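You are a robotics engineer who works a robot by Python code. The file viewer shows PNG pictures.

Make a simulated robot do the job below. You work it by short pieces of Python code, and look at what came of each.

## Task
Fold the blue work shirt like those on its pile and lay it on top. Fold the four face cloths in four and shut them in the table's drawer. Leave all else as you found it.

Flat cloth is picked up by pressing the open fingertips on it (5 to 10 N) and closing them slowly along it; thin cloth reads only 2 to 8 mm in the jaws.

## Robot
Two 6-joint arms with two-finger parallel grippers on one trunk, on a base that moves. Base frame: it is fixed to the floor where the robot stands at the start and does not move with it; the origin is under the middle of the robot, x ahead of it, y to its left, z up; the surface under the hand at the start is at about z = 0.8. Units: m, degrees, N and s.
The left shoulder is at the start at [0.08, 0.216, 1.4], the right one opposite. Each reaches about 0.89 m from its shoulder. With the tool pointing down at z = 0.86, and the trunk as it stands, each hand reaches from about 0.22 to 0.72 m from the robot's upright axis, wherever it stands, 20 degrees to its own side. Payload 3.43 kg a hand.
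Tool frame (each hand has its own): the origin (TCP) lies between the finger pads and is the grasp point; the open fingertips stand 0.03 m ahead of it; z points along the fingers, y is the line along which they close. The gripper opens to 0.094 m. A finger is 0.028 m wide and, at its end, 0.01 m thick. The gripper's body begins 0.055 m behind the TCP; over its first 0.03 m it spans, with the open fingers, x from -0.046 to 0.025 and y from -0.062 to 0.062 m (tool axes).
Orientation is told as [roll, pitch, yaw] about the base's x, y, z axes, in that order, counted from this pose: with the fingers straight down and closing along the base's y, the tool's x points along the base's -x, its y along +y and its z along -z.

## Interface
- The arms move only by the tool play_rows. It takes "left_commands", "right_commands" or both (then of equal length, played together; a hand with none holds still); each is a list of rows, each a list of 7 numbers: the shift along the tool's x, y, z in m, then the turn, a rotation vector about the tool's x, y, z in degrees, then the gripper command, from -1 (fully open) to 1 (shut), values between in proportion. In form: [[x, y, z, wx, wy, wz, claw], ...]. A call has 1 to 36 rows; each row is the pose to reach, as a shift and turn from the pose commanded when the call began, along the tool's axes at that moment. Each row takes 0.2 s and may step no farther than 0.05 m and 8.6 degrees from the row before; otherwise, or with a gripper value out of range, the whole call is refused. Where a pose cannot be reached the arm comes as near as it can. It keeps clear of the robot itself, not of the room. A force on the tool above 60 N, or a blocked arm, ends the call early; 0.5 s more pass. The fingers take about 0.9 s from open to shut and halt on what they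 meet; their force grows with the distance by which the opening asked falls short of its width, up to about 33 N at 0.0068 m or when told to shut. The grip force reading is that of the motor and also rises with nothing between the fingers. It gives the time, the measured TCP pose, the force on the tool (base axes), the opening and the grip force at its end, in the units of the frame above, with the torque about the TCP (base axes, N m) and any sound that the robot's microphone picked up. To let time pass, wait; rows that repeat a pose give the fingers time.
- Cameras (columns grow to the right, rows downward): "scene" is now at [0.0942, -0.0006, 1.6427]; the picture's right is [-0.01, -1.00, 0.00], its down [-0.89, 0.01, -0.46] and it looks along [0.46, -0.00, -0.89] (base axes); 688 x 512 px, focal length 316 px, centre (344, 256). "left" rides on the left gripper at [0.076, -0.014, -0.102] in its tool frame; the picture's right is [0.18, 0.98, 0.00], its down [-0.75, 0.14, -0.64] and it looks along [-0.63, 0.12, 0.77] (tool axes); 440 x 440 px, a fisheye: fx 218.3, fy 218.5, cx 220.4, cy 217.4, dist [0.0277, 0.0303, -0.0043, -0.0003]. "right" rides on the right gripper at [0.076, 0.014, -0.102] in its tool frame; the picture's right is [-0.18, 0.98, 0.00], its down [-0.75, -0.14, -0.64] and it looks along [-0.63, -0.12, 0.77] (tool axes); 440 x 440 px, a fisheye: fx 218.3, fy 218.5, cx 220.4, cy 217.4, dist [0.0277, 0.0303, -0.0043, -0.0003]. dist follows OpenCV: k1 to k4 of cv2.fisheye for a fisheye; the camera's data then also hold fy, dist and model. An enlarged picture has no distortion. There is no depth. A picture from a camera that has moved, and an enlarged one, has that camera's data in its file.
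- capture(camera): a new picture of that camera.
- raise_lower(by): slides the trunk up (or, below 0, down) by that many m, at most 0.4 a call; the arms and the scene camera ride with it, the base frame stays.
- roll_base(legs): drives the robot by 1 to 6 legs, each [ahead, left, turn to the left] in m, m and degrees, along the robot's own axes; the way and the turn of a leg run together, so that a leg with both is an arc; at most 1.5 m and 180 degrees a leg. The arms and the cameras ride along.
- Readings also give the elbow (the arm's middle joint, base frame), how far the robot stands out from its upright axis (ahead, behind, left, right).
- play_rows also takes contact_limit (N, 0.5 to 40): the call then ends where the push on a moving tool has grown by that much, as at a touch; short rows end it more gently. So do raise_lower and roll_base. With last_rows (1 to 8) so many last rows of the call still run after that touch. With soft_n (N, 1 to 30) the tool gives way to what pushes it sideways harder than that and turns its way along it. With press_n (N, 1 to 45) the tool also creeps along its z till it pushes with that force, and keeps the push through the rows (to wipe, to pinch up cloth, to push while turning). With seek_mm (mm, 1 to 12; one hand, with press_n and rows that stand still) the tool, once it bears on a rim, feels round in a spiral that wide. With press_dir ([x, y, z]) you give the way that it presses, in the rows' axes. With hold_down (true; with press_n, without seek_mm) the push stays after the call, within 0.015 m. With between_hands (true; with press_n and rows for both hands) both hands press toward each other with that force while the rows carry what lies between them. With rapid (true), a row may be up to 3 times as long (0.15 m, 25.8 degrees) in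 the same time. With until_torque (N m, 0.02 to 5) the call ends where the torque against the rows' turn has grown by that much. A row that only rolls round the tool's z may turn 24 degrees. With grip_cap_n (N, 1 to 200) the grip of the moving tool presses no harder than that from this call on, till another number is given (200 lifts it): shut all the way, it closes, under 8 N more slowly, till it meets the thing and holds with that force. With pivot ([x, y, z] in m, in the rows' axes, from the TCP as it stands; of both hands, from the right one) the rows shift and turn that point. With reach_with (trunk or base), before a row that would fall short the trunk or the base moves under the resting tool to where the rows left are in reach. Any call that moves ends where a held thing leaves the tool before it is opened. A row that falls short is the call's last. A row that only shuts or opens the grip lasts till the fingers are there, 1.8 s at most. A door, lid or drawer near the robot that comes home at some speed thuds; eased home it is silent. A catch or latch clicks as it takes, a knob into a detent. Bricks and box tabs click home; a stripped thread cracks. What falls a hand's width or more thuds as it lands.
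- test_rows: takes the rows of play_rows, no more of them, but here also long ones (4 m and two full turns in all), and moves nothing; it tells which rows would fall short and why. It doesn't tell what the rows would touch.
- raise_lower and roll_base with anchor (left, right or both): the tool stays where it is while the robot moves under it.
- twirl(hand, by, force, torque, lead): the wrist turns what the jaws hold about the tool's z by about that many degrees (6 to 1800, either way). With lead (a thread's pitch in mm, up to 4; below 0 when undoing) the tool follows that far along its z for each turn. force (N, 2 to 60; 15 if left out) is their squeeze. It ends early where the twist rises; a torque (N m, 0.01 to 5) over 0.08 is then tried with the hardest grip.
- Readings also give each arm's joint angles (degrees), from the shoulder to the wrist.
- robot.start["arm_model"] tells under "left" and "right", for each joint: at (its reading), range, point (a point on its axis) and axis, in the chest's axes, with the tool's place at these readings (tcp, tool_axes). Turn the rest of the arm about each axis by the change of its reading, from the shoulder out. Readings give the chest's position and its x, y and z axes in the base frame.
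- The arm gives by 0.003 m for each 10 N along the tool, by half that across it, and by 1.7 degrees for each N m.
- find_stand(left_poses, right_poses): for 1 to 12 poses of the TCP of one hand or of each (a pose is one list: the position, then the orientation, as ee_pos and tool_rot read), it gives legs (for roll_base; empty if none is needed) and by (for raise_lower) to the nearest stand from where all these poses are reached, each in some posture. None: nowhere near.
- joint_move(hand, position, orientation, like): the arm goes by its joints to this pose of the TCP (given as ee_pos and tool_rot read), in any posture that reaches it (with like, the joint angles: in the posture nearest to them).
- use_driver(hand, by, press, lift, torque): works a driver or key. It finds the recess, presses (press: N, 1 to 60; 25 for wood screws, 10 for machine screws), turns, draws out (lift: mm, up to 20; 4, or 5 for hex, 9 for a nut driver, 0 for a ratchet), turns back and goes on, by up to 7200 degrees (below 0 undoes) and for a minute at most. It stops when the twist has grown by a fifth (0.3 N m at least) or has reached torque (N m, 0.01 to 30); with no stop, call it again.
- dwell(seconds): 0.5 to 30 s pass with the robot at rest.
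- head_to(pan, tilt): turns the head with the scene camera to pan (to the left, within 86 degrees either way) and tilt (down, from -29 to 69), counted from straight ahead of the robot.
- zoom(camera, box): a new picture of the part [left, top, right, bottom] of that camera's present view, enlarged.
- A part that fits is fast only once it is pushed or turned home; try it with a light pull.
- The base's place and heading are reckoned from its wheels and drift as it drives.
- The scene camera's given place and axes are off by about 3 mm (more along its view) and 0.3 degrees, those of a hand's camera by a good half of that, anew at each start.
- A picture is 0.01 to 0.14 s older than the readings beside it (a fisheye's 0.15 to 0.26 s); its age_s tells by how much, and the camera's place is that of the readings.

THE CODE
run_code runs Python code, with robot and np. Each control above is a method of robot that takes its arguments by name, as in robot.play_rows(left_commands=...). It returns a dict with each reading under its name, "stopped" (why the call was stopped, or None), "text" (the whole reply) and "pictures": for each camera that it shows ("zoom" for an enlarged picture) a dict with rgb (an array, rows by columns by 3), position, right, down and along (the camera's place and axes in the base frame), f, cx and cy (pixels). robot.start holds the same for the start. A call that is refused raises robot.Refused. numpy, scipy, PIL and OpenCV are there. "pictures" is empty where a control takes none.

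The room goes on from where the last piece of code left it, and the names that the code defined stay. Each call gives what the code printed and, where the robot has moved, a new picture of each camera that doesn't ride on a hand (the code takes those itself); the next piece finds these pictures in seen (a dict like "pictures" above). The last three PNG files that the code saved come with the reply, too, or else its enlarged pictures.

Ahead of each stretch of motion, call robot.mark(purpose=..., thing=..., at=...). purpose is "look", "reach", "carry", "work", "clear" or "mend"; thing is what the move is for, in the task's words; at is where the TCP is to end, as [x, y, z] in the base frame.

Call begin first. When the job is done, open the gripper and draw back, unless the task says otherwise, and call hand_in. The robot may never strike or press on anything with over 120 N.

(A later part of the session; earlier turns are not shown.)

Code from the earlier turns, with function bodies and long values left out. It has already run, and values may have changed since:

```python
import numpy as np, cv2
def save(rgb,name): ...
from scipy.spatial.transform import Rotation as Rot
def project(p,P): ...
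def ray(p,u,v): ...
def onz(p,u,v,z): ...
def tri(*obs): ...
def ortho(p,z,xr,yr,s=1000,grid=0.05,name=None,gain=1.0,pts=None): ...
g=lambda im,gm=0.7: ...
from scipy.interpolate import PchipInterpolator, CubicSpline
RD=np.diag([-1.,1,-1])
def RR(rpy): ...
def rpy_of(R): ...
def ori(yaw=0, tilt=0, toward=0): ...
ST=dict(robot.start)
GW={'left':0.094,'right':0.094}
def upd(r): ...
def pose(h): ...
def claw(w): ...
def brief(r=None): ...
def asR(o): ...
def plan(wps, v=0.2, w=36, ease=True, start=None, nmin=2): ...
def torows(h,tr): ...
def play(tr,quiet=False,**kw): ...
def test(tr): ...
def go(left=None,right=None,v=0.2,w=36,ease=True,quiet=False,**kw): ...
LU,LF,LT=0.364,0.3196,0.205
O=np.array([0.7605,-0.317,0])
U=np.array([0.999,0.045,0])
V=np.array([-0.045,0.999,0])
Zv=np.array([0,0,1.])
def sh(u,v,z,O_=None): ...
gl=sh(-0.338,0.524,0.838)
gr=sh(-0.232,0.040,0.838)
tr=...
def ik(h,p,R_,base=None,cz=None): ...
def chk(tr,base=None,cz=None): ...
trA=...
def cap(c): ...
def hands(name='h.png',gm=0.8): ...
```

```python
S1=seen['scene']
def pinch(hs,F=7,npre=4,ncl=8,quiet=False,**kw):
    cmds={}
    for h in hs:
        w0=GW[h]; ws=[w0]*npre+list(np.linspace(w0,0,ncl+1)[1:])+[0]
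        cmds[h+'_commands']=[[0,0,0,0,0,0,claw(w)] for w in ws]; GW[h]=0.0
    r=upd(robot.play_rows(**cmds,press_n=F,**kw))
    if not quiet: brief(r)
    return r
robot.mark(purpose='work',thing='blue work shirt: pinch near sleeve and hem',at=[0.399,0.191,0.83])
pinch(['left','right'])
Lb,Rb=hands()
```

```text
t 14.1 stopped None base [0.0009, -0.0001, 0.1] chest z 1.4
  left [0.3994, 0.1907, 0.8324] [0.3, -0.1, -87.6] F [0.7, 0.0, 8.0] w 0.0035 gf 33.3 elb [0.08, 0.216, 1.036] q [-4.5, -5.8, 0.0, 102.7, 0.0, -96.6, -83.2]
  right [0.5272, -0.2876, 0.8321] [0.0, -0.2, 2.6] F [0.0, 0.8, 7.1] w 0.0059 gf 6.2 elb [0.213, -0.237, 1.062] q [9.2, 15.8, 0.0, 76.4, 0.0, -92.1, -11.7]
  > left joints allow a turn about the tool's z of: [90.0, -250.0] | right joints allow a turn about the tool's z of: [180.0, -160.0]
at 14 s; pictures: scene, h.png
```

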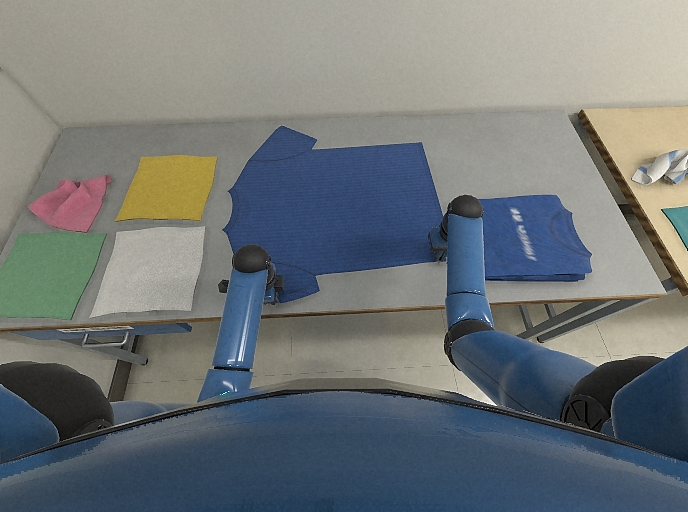

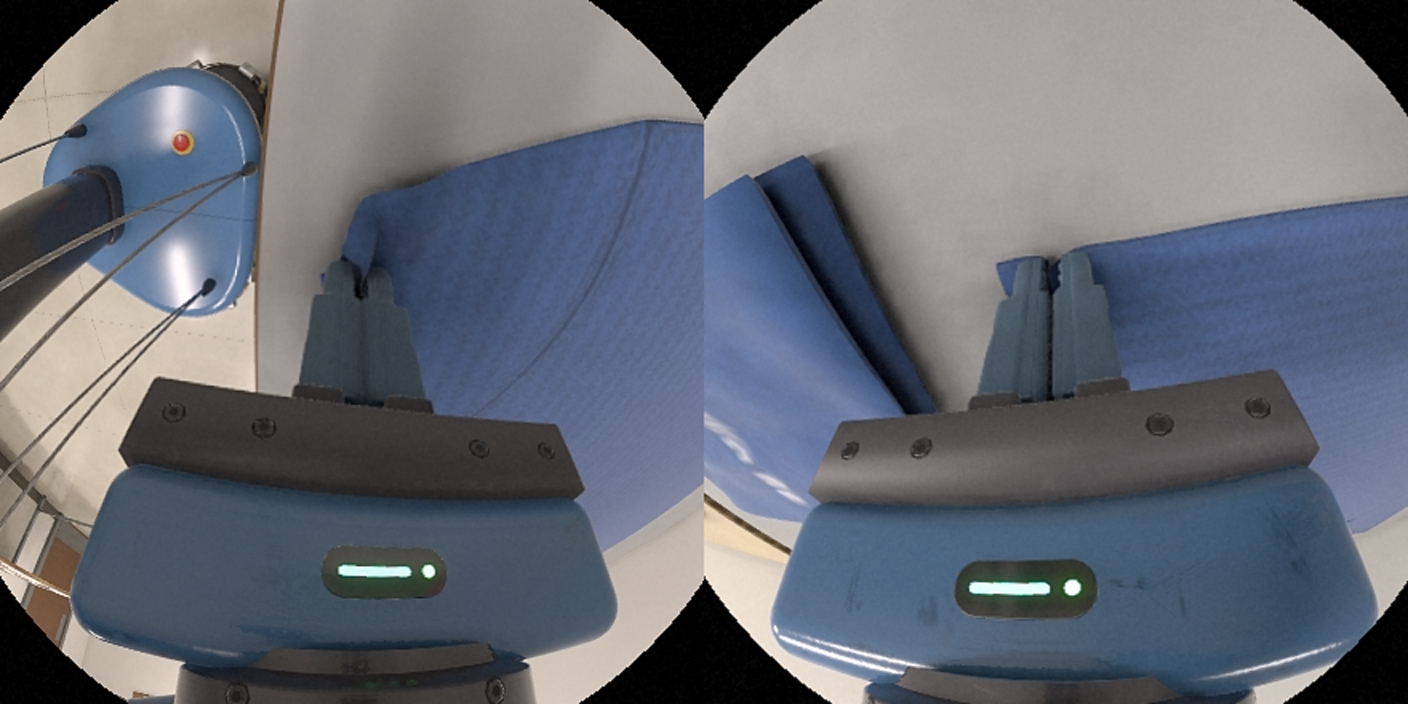

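```python
def zm(box,c='scene'): return robot.zoom(camera=c,box=[int(b) for b in box])['pictures']['zoom']
def zone(xr,yr,z=0.803,s=1200,name='o.png',gain=1.3,grid=0.05,pts=None):
    p=cap('scene'); uv=project(p,np.array([[x,y,z] for x in xr for y in yr]))
    box=[max(0,uv[:,0].min()-3),max(0,uv[:,1].min()-3),min(688,uv[:,0].max()+3),min(512,uv[:,1].max()+3)]
    q=zm(box); ortho(q,z,xr,yr,s=s,name=name,gain=gain,grid=grid,pts=pts); return q
Zs=zone((0.3,1.15),(-0.45,0.45))
a=zm([150,100,300,250],'left'); b=zm([150,100,300,250],'right'); save(g(np.hstack([a['rgb'],b['rgb']]),0.7),'h.png')
```

```text
at 14 s; pictures: o.png, h.png
```

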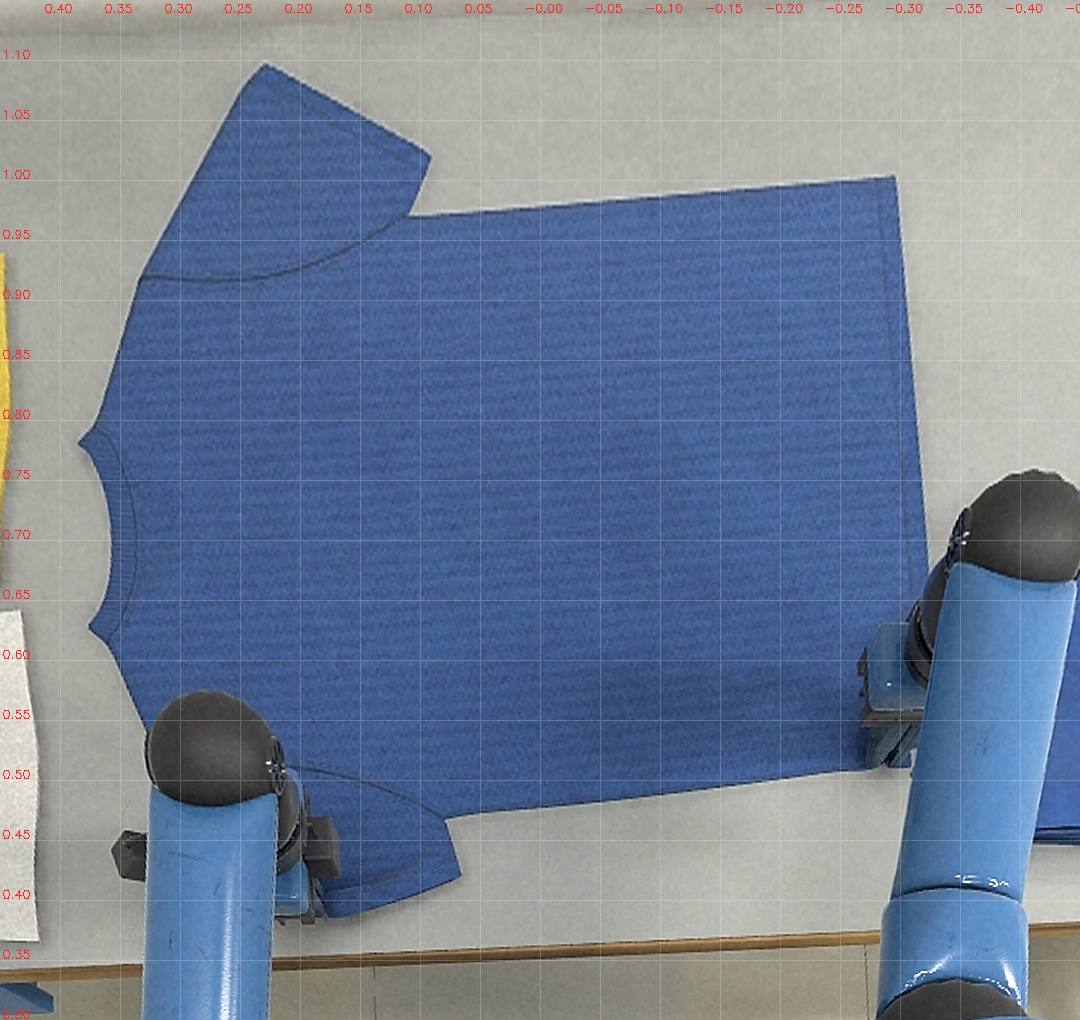

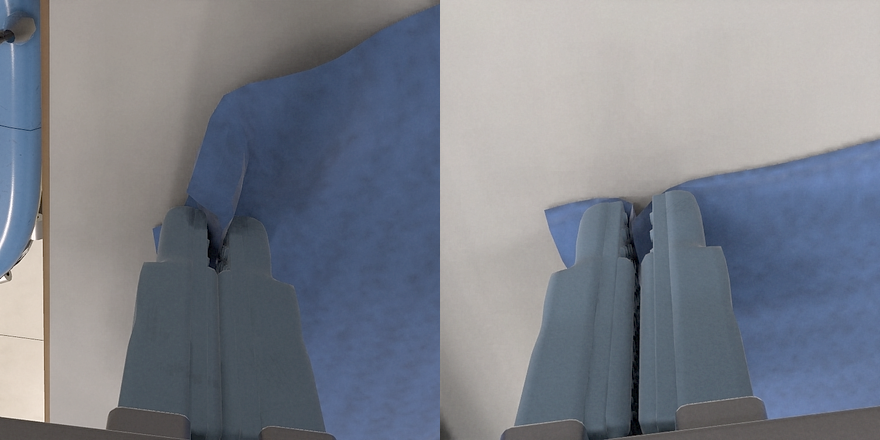

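```python
def tip(p,R_,w=None): return (np.array(p,float)-0.028*R_[:,2],R_,w)
O1=O-0.165*U
trB=plan({'left':[tip(sh(-0.345,0.524,0.83),ori(-87.4,4)),tip(sh(-0.300,0.524,0.88,O1),ori(-87.4,20))],
 'right':[tip(sh(-0.245,0.040,0.825),ori(2.6,4)),tip(sh(-0.224,0.040,0.845,O1),ori(2.6,20))]},v=[0.06,0.1])
chk(trB); r=test(trB)
if 'every row' in r['text']:
    robot.mark(purpose='work',thing='blue work shirt: draw it nearer',at=list(map(float,trB['left'][-1][0])))
    play(trB); Zs=zone((0.2,1.05),(-0.45,0.45)); hands()
```

```text
left n 12 reach 0.480/.68 flex 137/147 wrist 97/115 yaw -15..-5 roll -0..5 q7 -83..-72 elbow z 1.04
right n 12 reach 0.576/.68 flex 121/147 wrist 94/115 yaw -21..-9 roll 0..7 q7 12..23 elbow z 1.04
every row is in reach
t 17.0 stopped None base [0.001, -0.0001, 0.1] chest z 1.3999
  left [0.2632, 0.1859, 0.9043] [19.5, -0.9, -87.5] F [-0.1, -1.2, 0.0] w 0.0035 gf 33.0 elb [-0.115, 0.266, 1.097] q [-14.6, -39.4, 0.0, 136.3, -5.0, -78.0, -72.5]
  right [0.3603, -0.2947, 0.8683] [-0.7, -19.6, 2.9] F [1.5, 1.5, 0.0] w 0.0059 gf 5.5 elb [-0.008, -0.183, 1.048] q [20.7, -20.7, 0.0, 119.9, 7.1, -80.8, -23.4]
  > left joints allow a turn about the tool's z of: [100.0, -240.0] | right joints allow a turn about the tool's z of: [190.0, -150.0]
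at 17 s; pictures: scene, o.png, h.png
```

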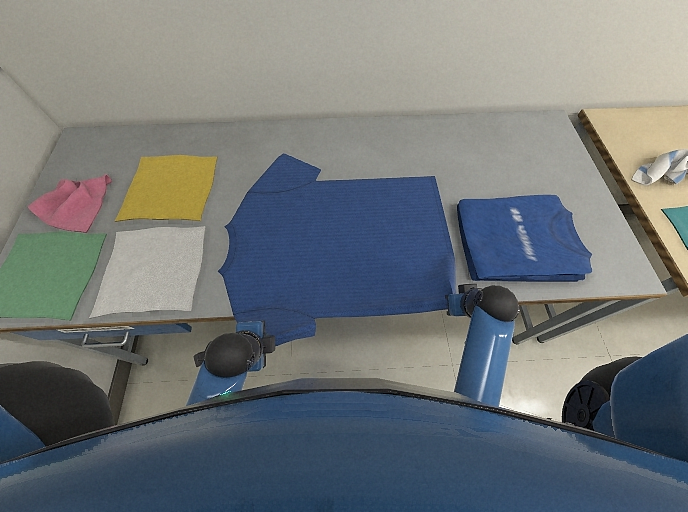

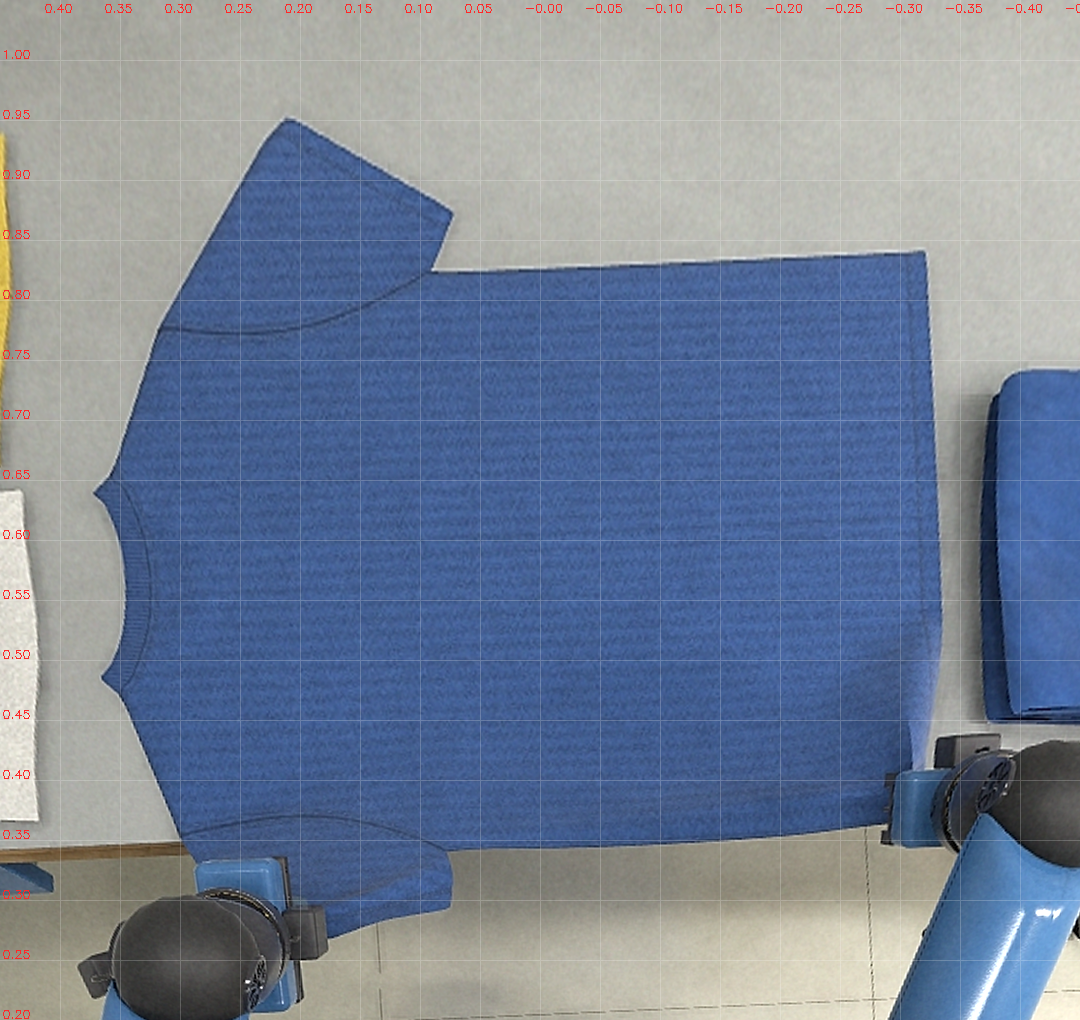

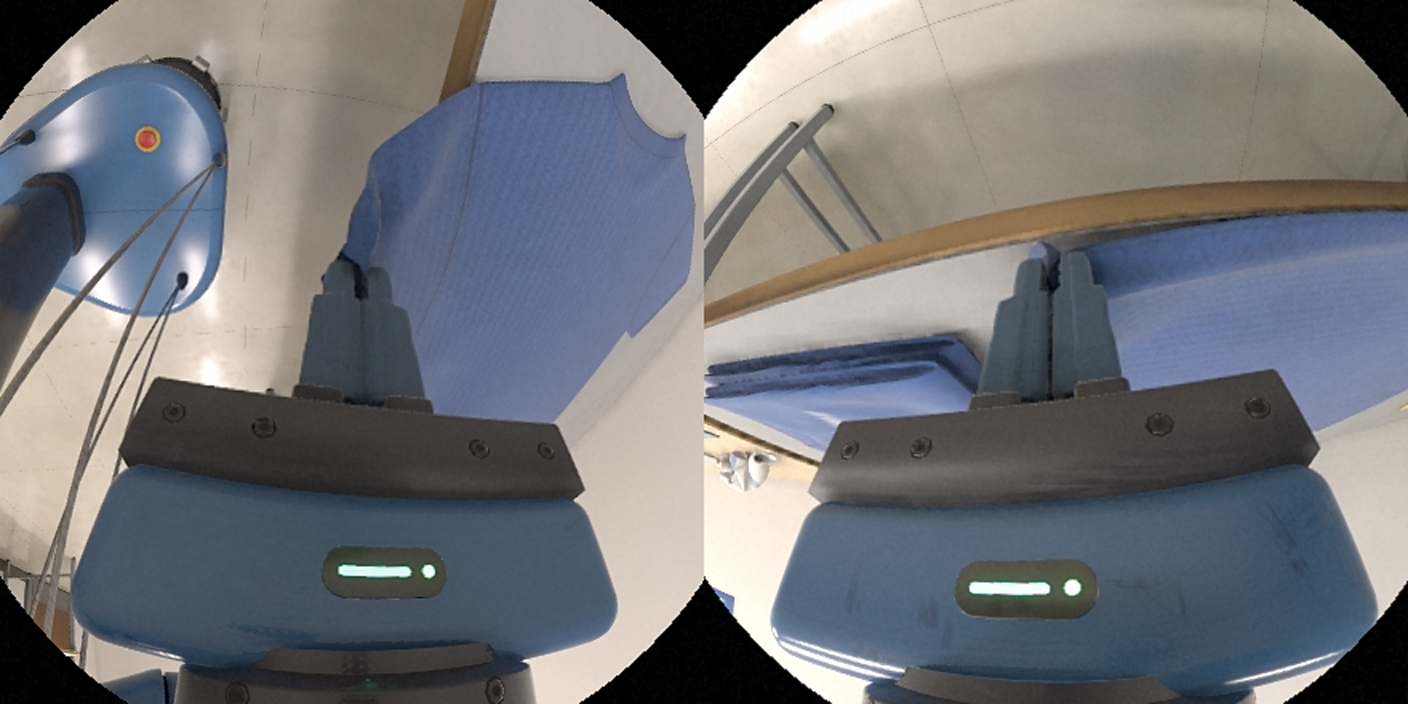

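```python
O1=np.array([0.591,-0.332,0])
def arc(u0,r,th,k=0.95,z0=0.803,zend=0.0):
    t=np.radians(th); return u0-r*np.cos(t), z0+k*r*np.sin(t)+zend*th/180
Lw=[];Rw=[]
for th,tl,tr_ in((55,24,18),(85,22,12),(115,14,4),(145,3,-5),(165,-4,-11),(180,-8,-15)):
    u,z=arc(-0.14,0.170,th,0.92,zend=0.014); Lw.append(tip(sh(u,0.526,z,O1),ori(-87.4,tl)))
    u,z=arc(-0.14,0.088,th,0.95,zend=0.014); Rw.append(tip(sh(u,0.056,z,O1),ori(2.6,tr_)))
trC=plan({'left':Lw,'right':Rw},v=0.14)
chk(trC); r=test(trC)
if 'every row' in r['text']:
    robot.mark(purpose='work',thing='blue work shirt: fold the near side in',at=list(map(float,trC['left'][-1][0])))
    play(trC); Zs=zone((0.3,1.0),(-0.45,0.45)); hands()
```

```text
left n 18 reach 0.653/.68 flex 142/147 wrist 108/115 yaw -15..-2 roll -0..5 q7 -85..-73 elbow z 1.04
right n 18 reach 0.631/.68 flex 122/147 wrist 107/115 yaw -20..-7 roll -2..7 q7 10..23 elbow z 1.04
every row is in reach
t 21.6 stopped None base [0.0009, -0.0001, 0.1] chest z 1.3999
  left [0.6011, 0.195, 0.8458] [-7.7, 0.2, -87.2] F [-0.6, 0.9, 2.0] w 0.0035 gf 32.7 elb [0.318, 0.207, 1.125] q [-2.1, 35.1, 0.0, 47.9, 0.4, -90.7, -85.1]
  right [0.5432, -0.2791, 0.8444] [0.4, 14.8, 2.4] F [-1.5, 0.8, 1.5] w 0.0059 gf 5.0 elb [0.283, -0.24, 1.099] q [6.9, 28.3, 0.0, 58.2, -2.0, -101.2, -9.4]
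  > left joints allow a turn about the tool's z of: [80.0, -250.0] | right joints allow a turn about the tool's z of: [180.0, -160.0]
at 22 s; pictures: scene, o.png, h.png
```

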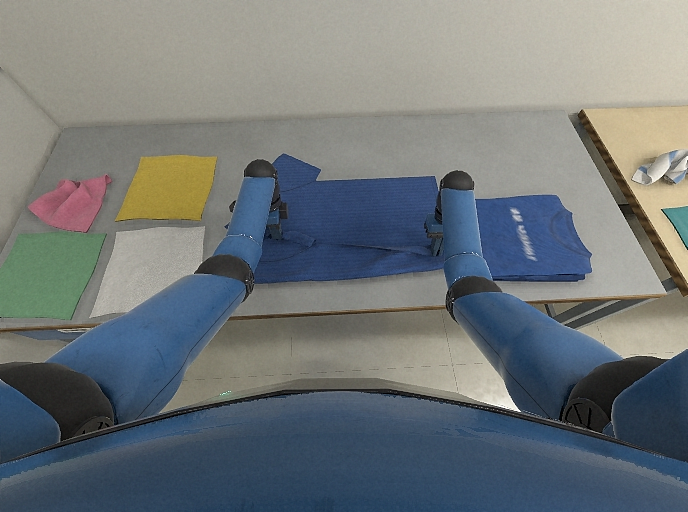

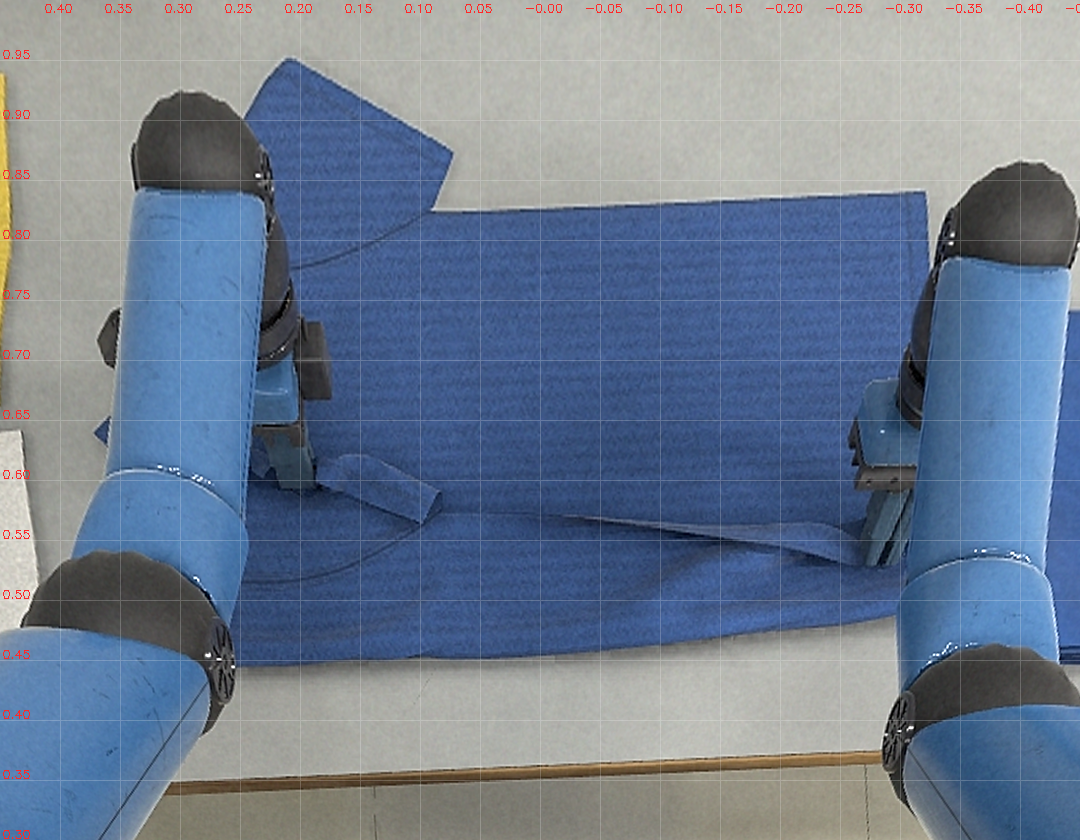

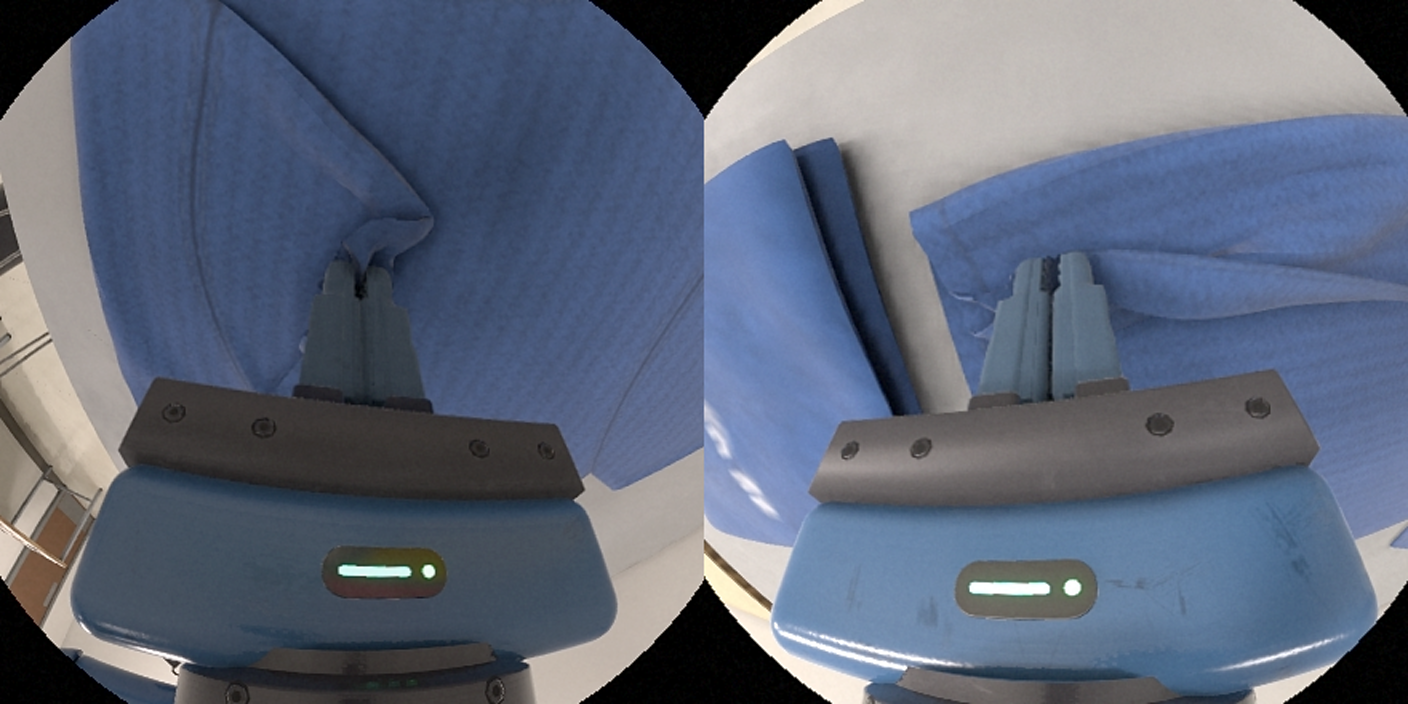

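```python
trD=plan({'left':[tip(sh(0.000,0.526,0.865,O1),ori(-87.4,-8)),tip(sh(-0.020,0.526,0.86,O1),ori(-87.4,-10)),tip(sh(-0.008,0.526,0.820,O1),ori(-87.4,-14))],
 'right':[tip(sh(-0.090,0.056,0.852,O1),ori(2.6,-14)),tip(sh(-0.118,0.056,0.85,O1),ori(2.6,-13)),tip(sh(-0.100,0.056,0.822,O1),ori(2.6,-20))]},v=0.08)
chk(trD); r=test(trD)
if 'every row' in r['text']:
    robot.mark(purpose='work',thing='blue work shirt: set the near crease',at=list(map(float,trD['left'][-1][0])))
    play(trD); Zs=zone((0.3,1.0),(-0.45,0.45)); hands()
```

```text
left n 10 reach 0.647/.68 flex 72/147 wrist 107/115 yaw -3..-2 roll -1..-0 q7 -85..-85 elbow z 1.09
right n 10 reach 0.626/.68 flex 85/147 wrist 113/115 yaw -9..-7 roll -3..-2 q7 10..12 elbow z 1.06
every row is in reach
t 24.0 stopped None base [0.0009, -0.0001, 0.1] chest z 1.3999
  left [0.5655, 0.1933, 0.8477] [-13.9, 0.9, -87.6] F [-0.7, -0.7, 1.2] w 0.0035 gf 33.2 elb [0.302, 0.206, 1.111] q [-2.5, 31.7, 0.0, 53.3, 0.3, -98.9, -85.0]
  right [0.4984, -0.2803, 0.8487] [0.8, 20.1, 2.9] F [-1.2, 0.1, 0.6] w 0.0059 gf 5.8 elb [0.254, -0.238, 1.081] q [7.5, 23.0, 0.0, 66.5, -2.9, -109.4, -10.7]
  > left joints allow a turn about the tool's z of: [80.0, -250.0] | right joints allow a turn about the tool's z of: [180.0, -160.0]
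at 24 s; pictures: scene, o.png, h.png
```

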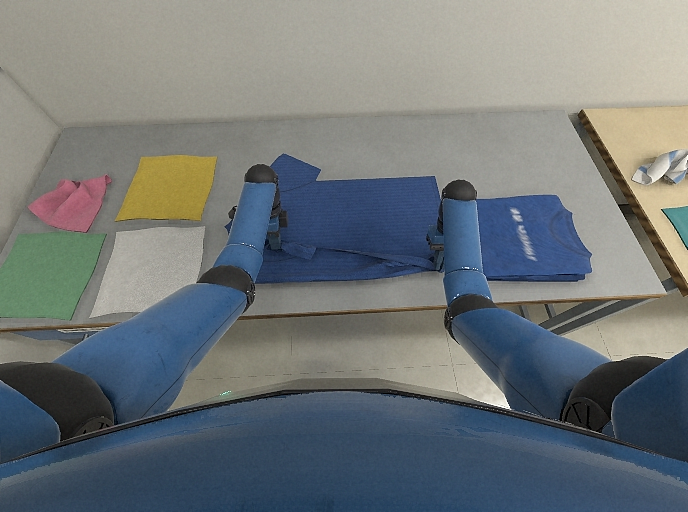

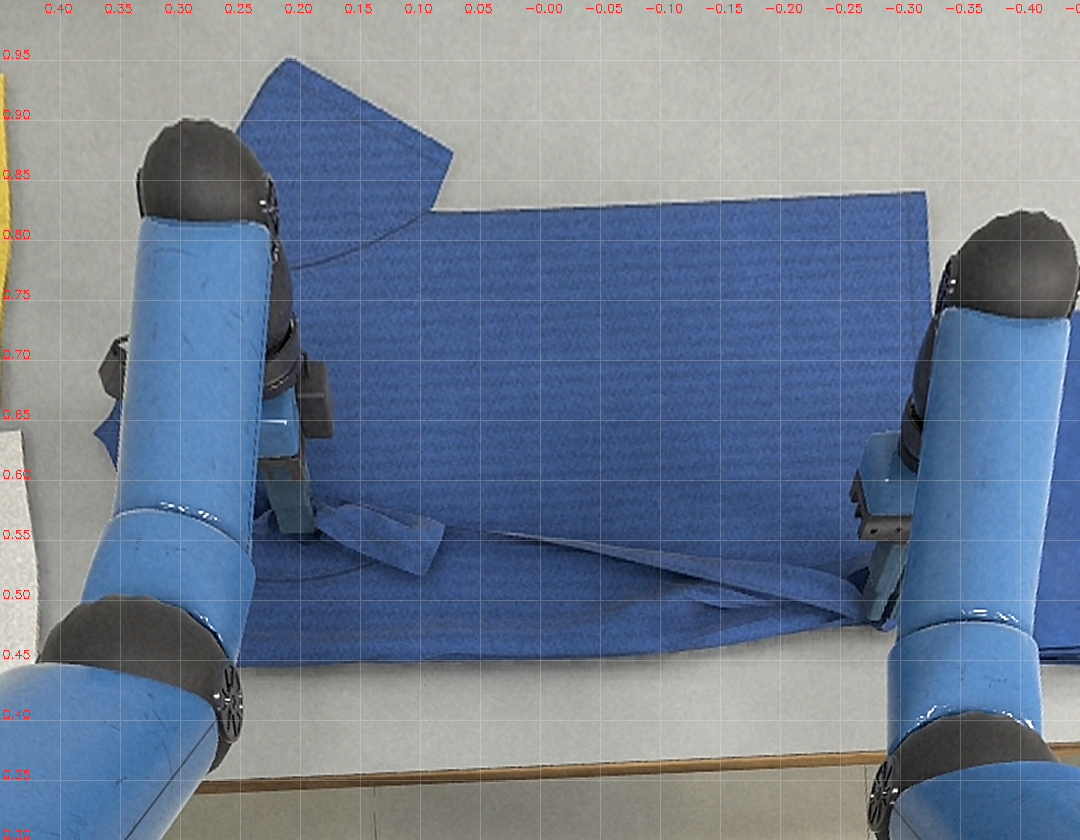

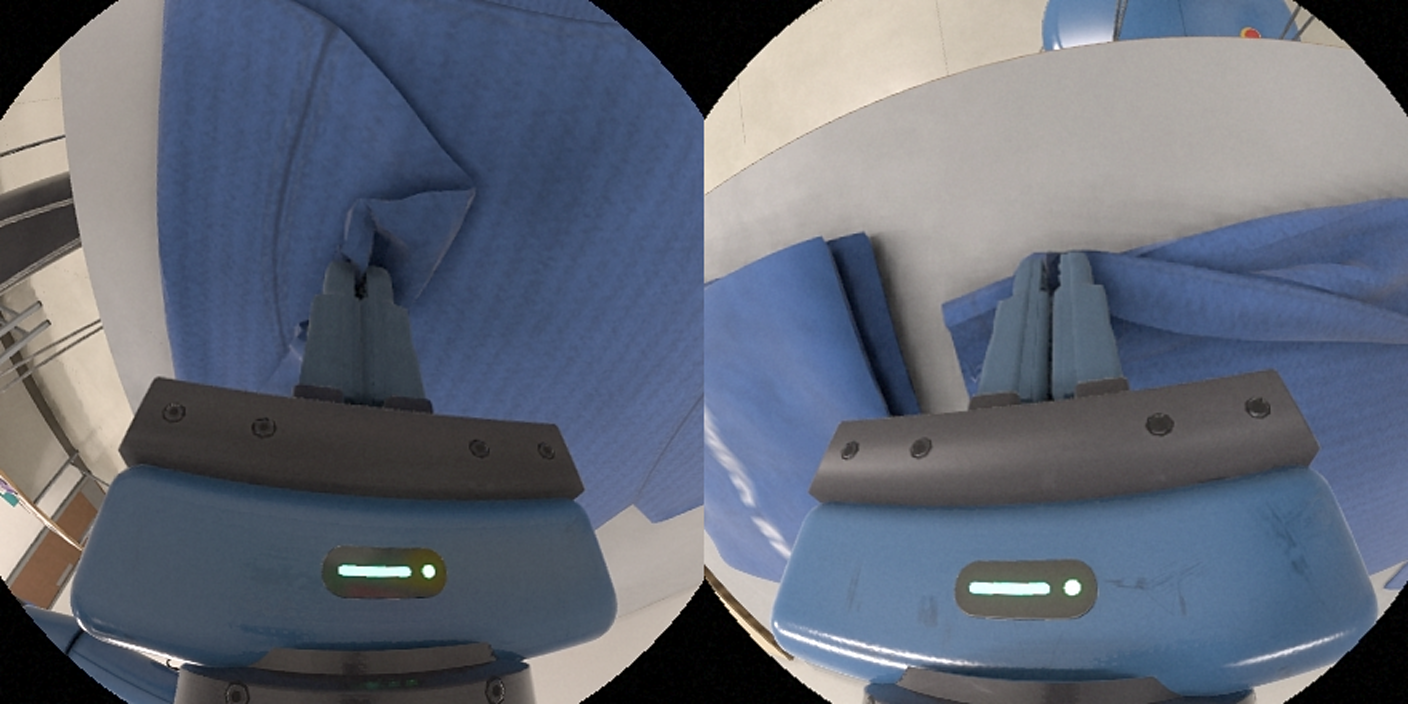

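```python
Lw=[];Rw=[]
for th,tl,tr_,kl,kr in((125,6,-4,0.78,0.6),(90,20,10,0.92,0.85),(58,24,18,1.0,1.0),(32,20,20,1.0,1.0)):
    u,z=arc(-0.14,0.172*kl,th,1); Lw.append(tip(sh(u,0.528,z,O1),ori(-87.4,tl)))
    u,z=arc(-0.14,0.090*kr,th,1); Rw.append(tip(sh(u-(0.018 if th>80 else 0.0),0.046,z,O1),ori(2.6,tr_)))
trE=plan({'left':Lw,'right':Rw},v=0.14)
chk(trE); r=test(trE)
if 'every row' in r['text']:
    robot.mark(purpose='mend',thing='blue work shirt: reopen the near flap',at=list(map(float,trE['left'][-1][0])))
    play(trE); Zs=zone((0.2,1.0),(-0.45,0.45)); hands()
```

```text
left n 16 reach 0.631/.68 flex 143/147 wrist 108/115 yaw -15..-3 roll -0..5 q7 -85..-72 elbow z 1.04
right n 16 reach 0.604/.68 flex 123/147 wrist 110/115 yaw -21..-8 roll -3..7 q7 11..23 elbow z 1.04
every row is in reach
t 27.6 stopped None base [0.0009, -0.0001, 0.1] chest z 1.3999
  left [0.2727, 0.1825, 0.9209] [19.8, -0.8, -87.4] F [0.3, -1.0, 0.8] w 0.0035 gf 33.2 elb [-0.104, 0.266, 1.09] q [-15.3, -37.5, 0.0, 138.4, -5.4, -81.9, -72.1]
  right [0.3634, -0.2953, 0.8763] [-0.5, -20.0, 2.6] F [-0.5, 1.0, -0.3] w 0.0059 gf 5.6 elb [-0.005, -0.183, 1.047] q [20.9, -20.3, 0.0, 120.9, 7.5, -81.9, -23.2]
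  > left joints allow a turn about the tool's z of: [100.0, -240.0] | right joints allow a turn about the tool's z of: [190.0, -150.0]
at 28 s; pictures: scene, o.png, h.png
```

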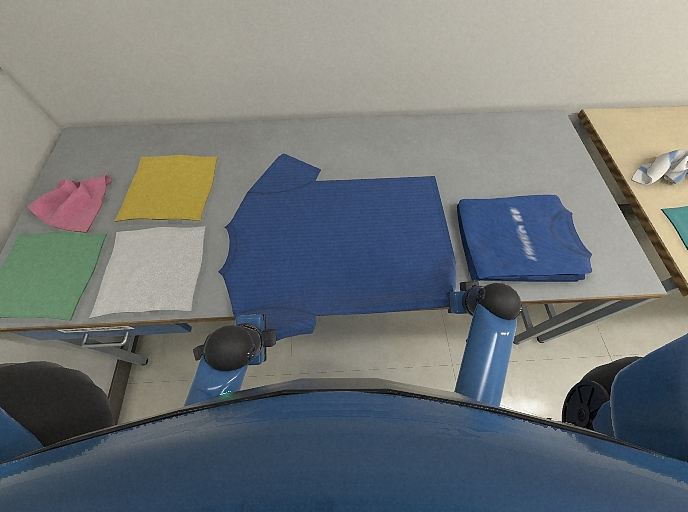

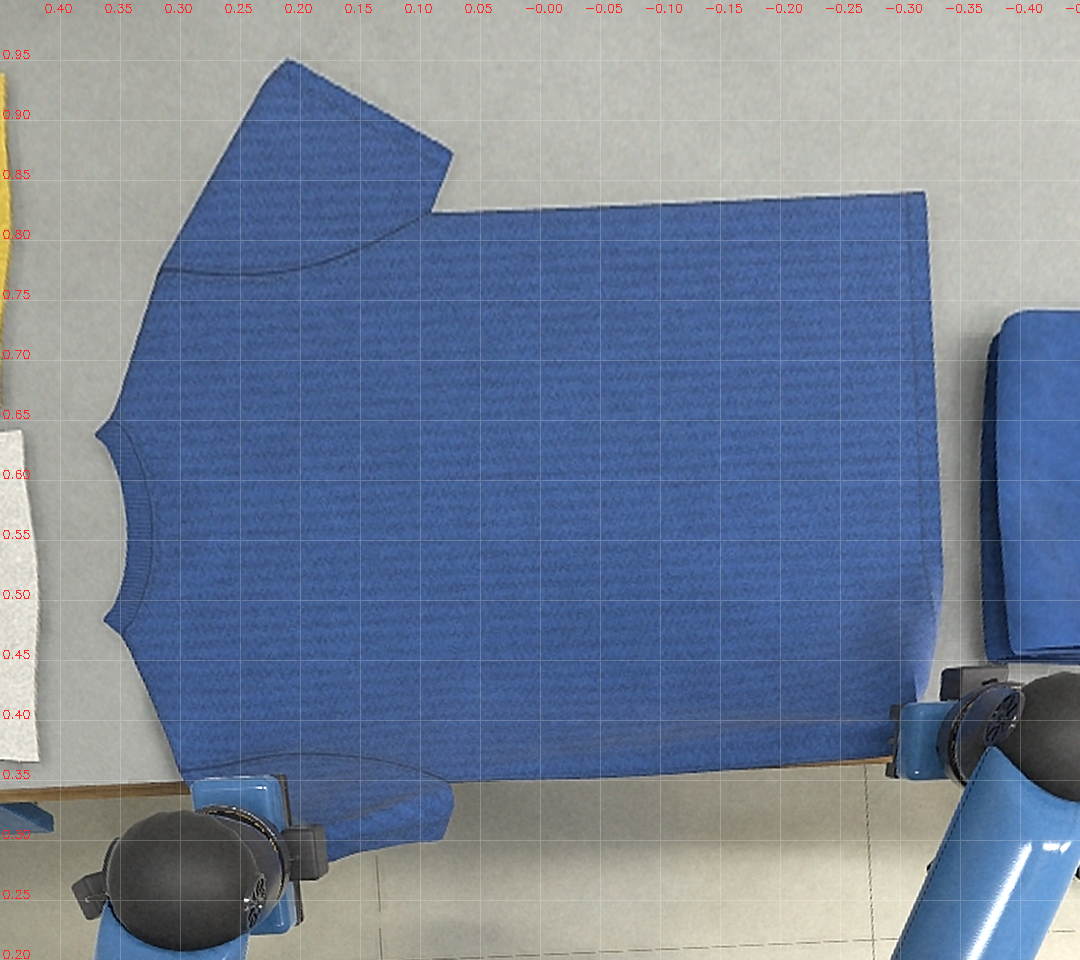

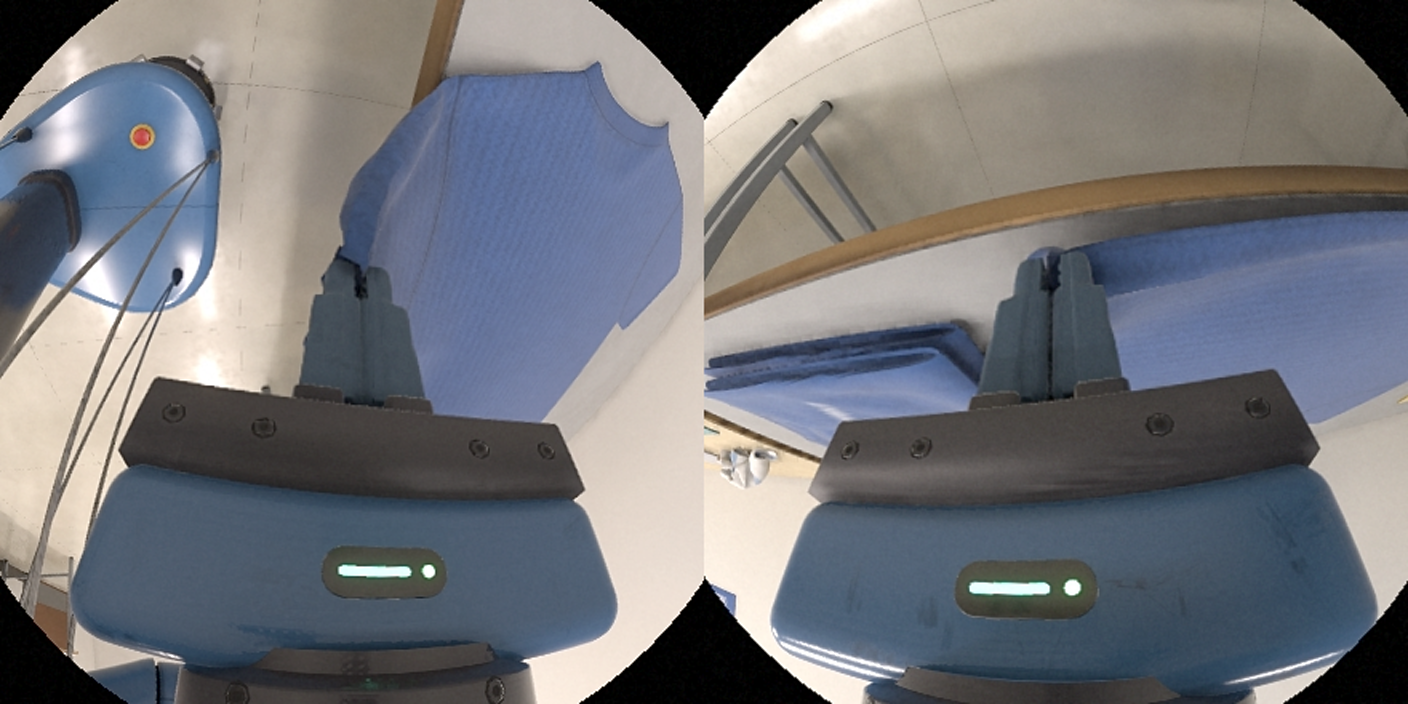

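```python
Lw=[tip(sh(u,0.527,0.803+z,O1),ori(-87.4,t)) for u,z,t in((-0.215,0.122,22),(-0.14,0.122,14),(-0.075,0.092,0),(-0.025,0.045,-14))]
Rw=[tip(sh(u,v,0.803+z,O1),ori(2.6,t)) for u,v,z,t in((-0.18,0.046,0.053,12),(-0.15,0.047,0.050,2),(-0.128,0.048,0.041,-8),(-0.110,0.048,0.028,-17))]
trF=plan({'left':Lw,'right':Rw},v=0.13)
chk(trF); r=test(trF)
if 'every row' in r['text']:
    robot.mark(purpose='work',thing='blue work shirt: fold the near side in',at=list(map(float,trF['left'][-1][0])))
    play(trF); Zs=zone((0.3,1.0),(-0.45,0.45)); La,Ra=hands()
    a=ortho(La,0.806,(0.35,0.7),(0.05,0.45),s=1600,gain=1.4); b=ortho(Ra,0.806,(0.35,0.7),(-0.42,-0.02),s=1600,gain=1.4); save(np.hstack([a,b]),'a.png')
```

```text
left n 14 reach 0.613/.68 flex 139/147 wrist 111/115 yaw -15..-3 roll -1..5 q7 -85..-73 elbow z 1.04
right n 14 reach 0.585/.68 flex 121/147 wrist 111/115 yaw -20..-9 roll -3..7 q7 12..23 elbow z 1.04
every row is in reach
t 31.3 stopped None base [0.0009, -0.0001, 0.1] chest z 1.3999
  left [0.5488, 0.1921, 0.8759] [-13.7, 0.7, -87.5] F [-1.2, 0.0, 0.4] w 0.0035 gf 32.7 elb [0.278, 0.207, 1.095] q [-2.6, 27.2, 0.0, 65.9, 0.6, -106.8, -84.7]
  right [0.4868, -0.29, 0.8579] [0.8, 17.0, 2.7] F [-1.1, 1.1, -0.6] w 0.0059 gf 5.1 elb [0.231, -0.24, 1.07] q [9.1, 19.1, 0.0, 74.8, -2.8, -110.6, -12.2]
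  > left joints allow a turn about the tool's z of: [80.0, -250.0] | right joints allow a turn about the tool's z of: [180.0, -160.0]
at 32 s; pictures: scene, o.png, h.png, a.png
```

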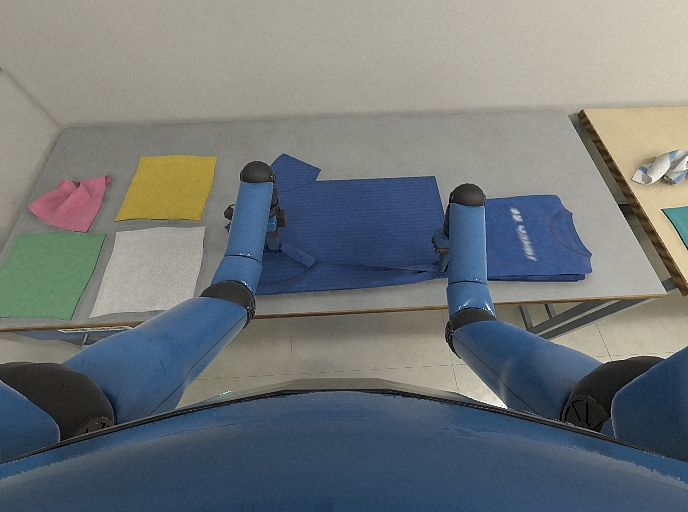

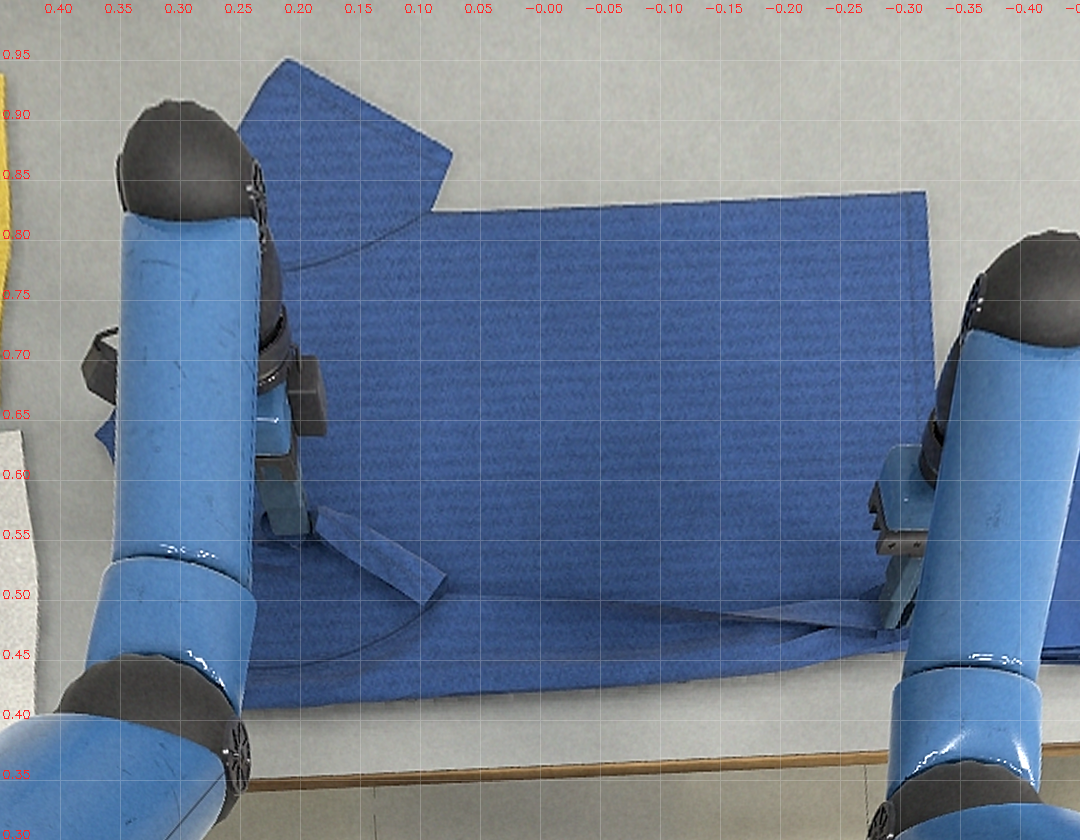

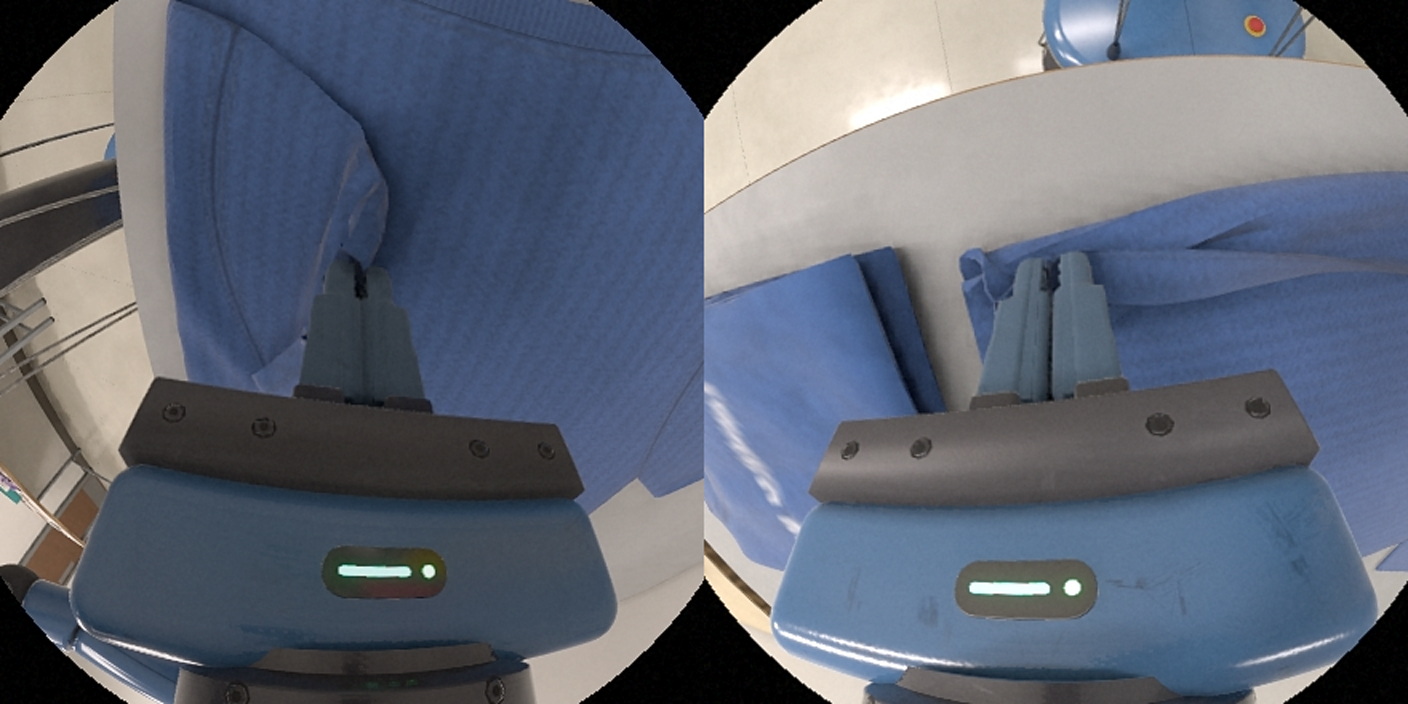

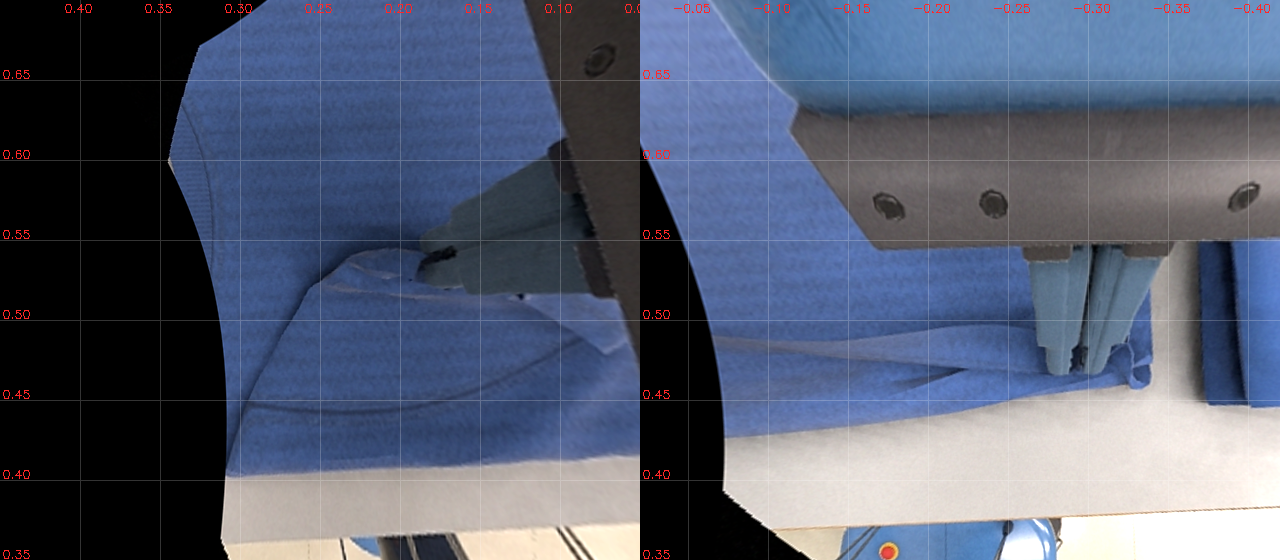

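```python
pl=tip(sh(0.010,0.527,0.838,O1),ori(-87.4,-16)); pr=tip(sh(-0.108,0.048,0.829,O1),ori(2.6,-19))
trG=plan({'left':[pl,(None,None,0.05)],'right':[pr,(None,None,0.05)]},v=0.08)
chk(trG)
robot.mark(purpose='work',thing='blue work shirt: lay the near flap down and let go',at=list(map(float,pl[0])))
play(trG); Zs=zone((0.3,1.0),(-0.45,0.45)); La,Ra=hands()
```

```text
left n 7 reach 0.656/.68 flex 63/147 wrist 106/115 yaw -3..-2 roll -1..-1 q7 -85..-85 elbow z 1.10
right n 7 reach 0.596/.68 flex 75/147 wrist 111/115 yaw -9..-9 roll -3..-3 q7 12..12 elbow z 1.07
t 34.2 stopped None base [0.0009, -0.0001, 0.1] chest z 1.3999
  left [0.5859, 0.1955, 0.8639] [-16.4, 0.4, -87.5] F [-0.1, -0.2, 0.3] w 0.0503 gf 0.0 elb [0.333, 0.207, 1.138] q [-1.9, 38.3, 0.0, 44.4, 0.8, -99.0, -85.5]
  right [0.4909, -0.2888, 0.8551] [0.8, 18.7, 2.7] F [-1.9, -0.2, -1.0] w 0.0499 gf 0.1 elb [0.241, -0.24, 1.074] q [8.7, 20.8, 0.0, 71.4, -3.0, -110.7, -11.9]
  > left joints allow a turn about the tool's z of: [80.0, -250.0] | right joints allow a turn about the tool's z of: [180.0, -160.0]
at 34 s; pictures: scene, o.png, h.png
```

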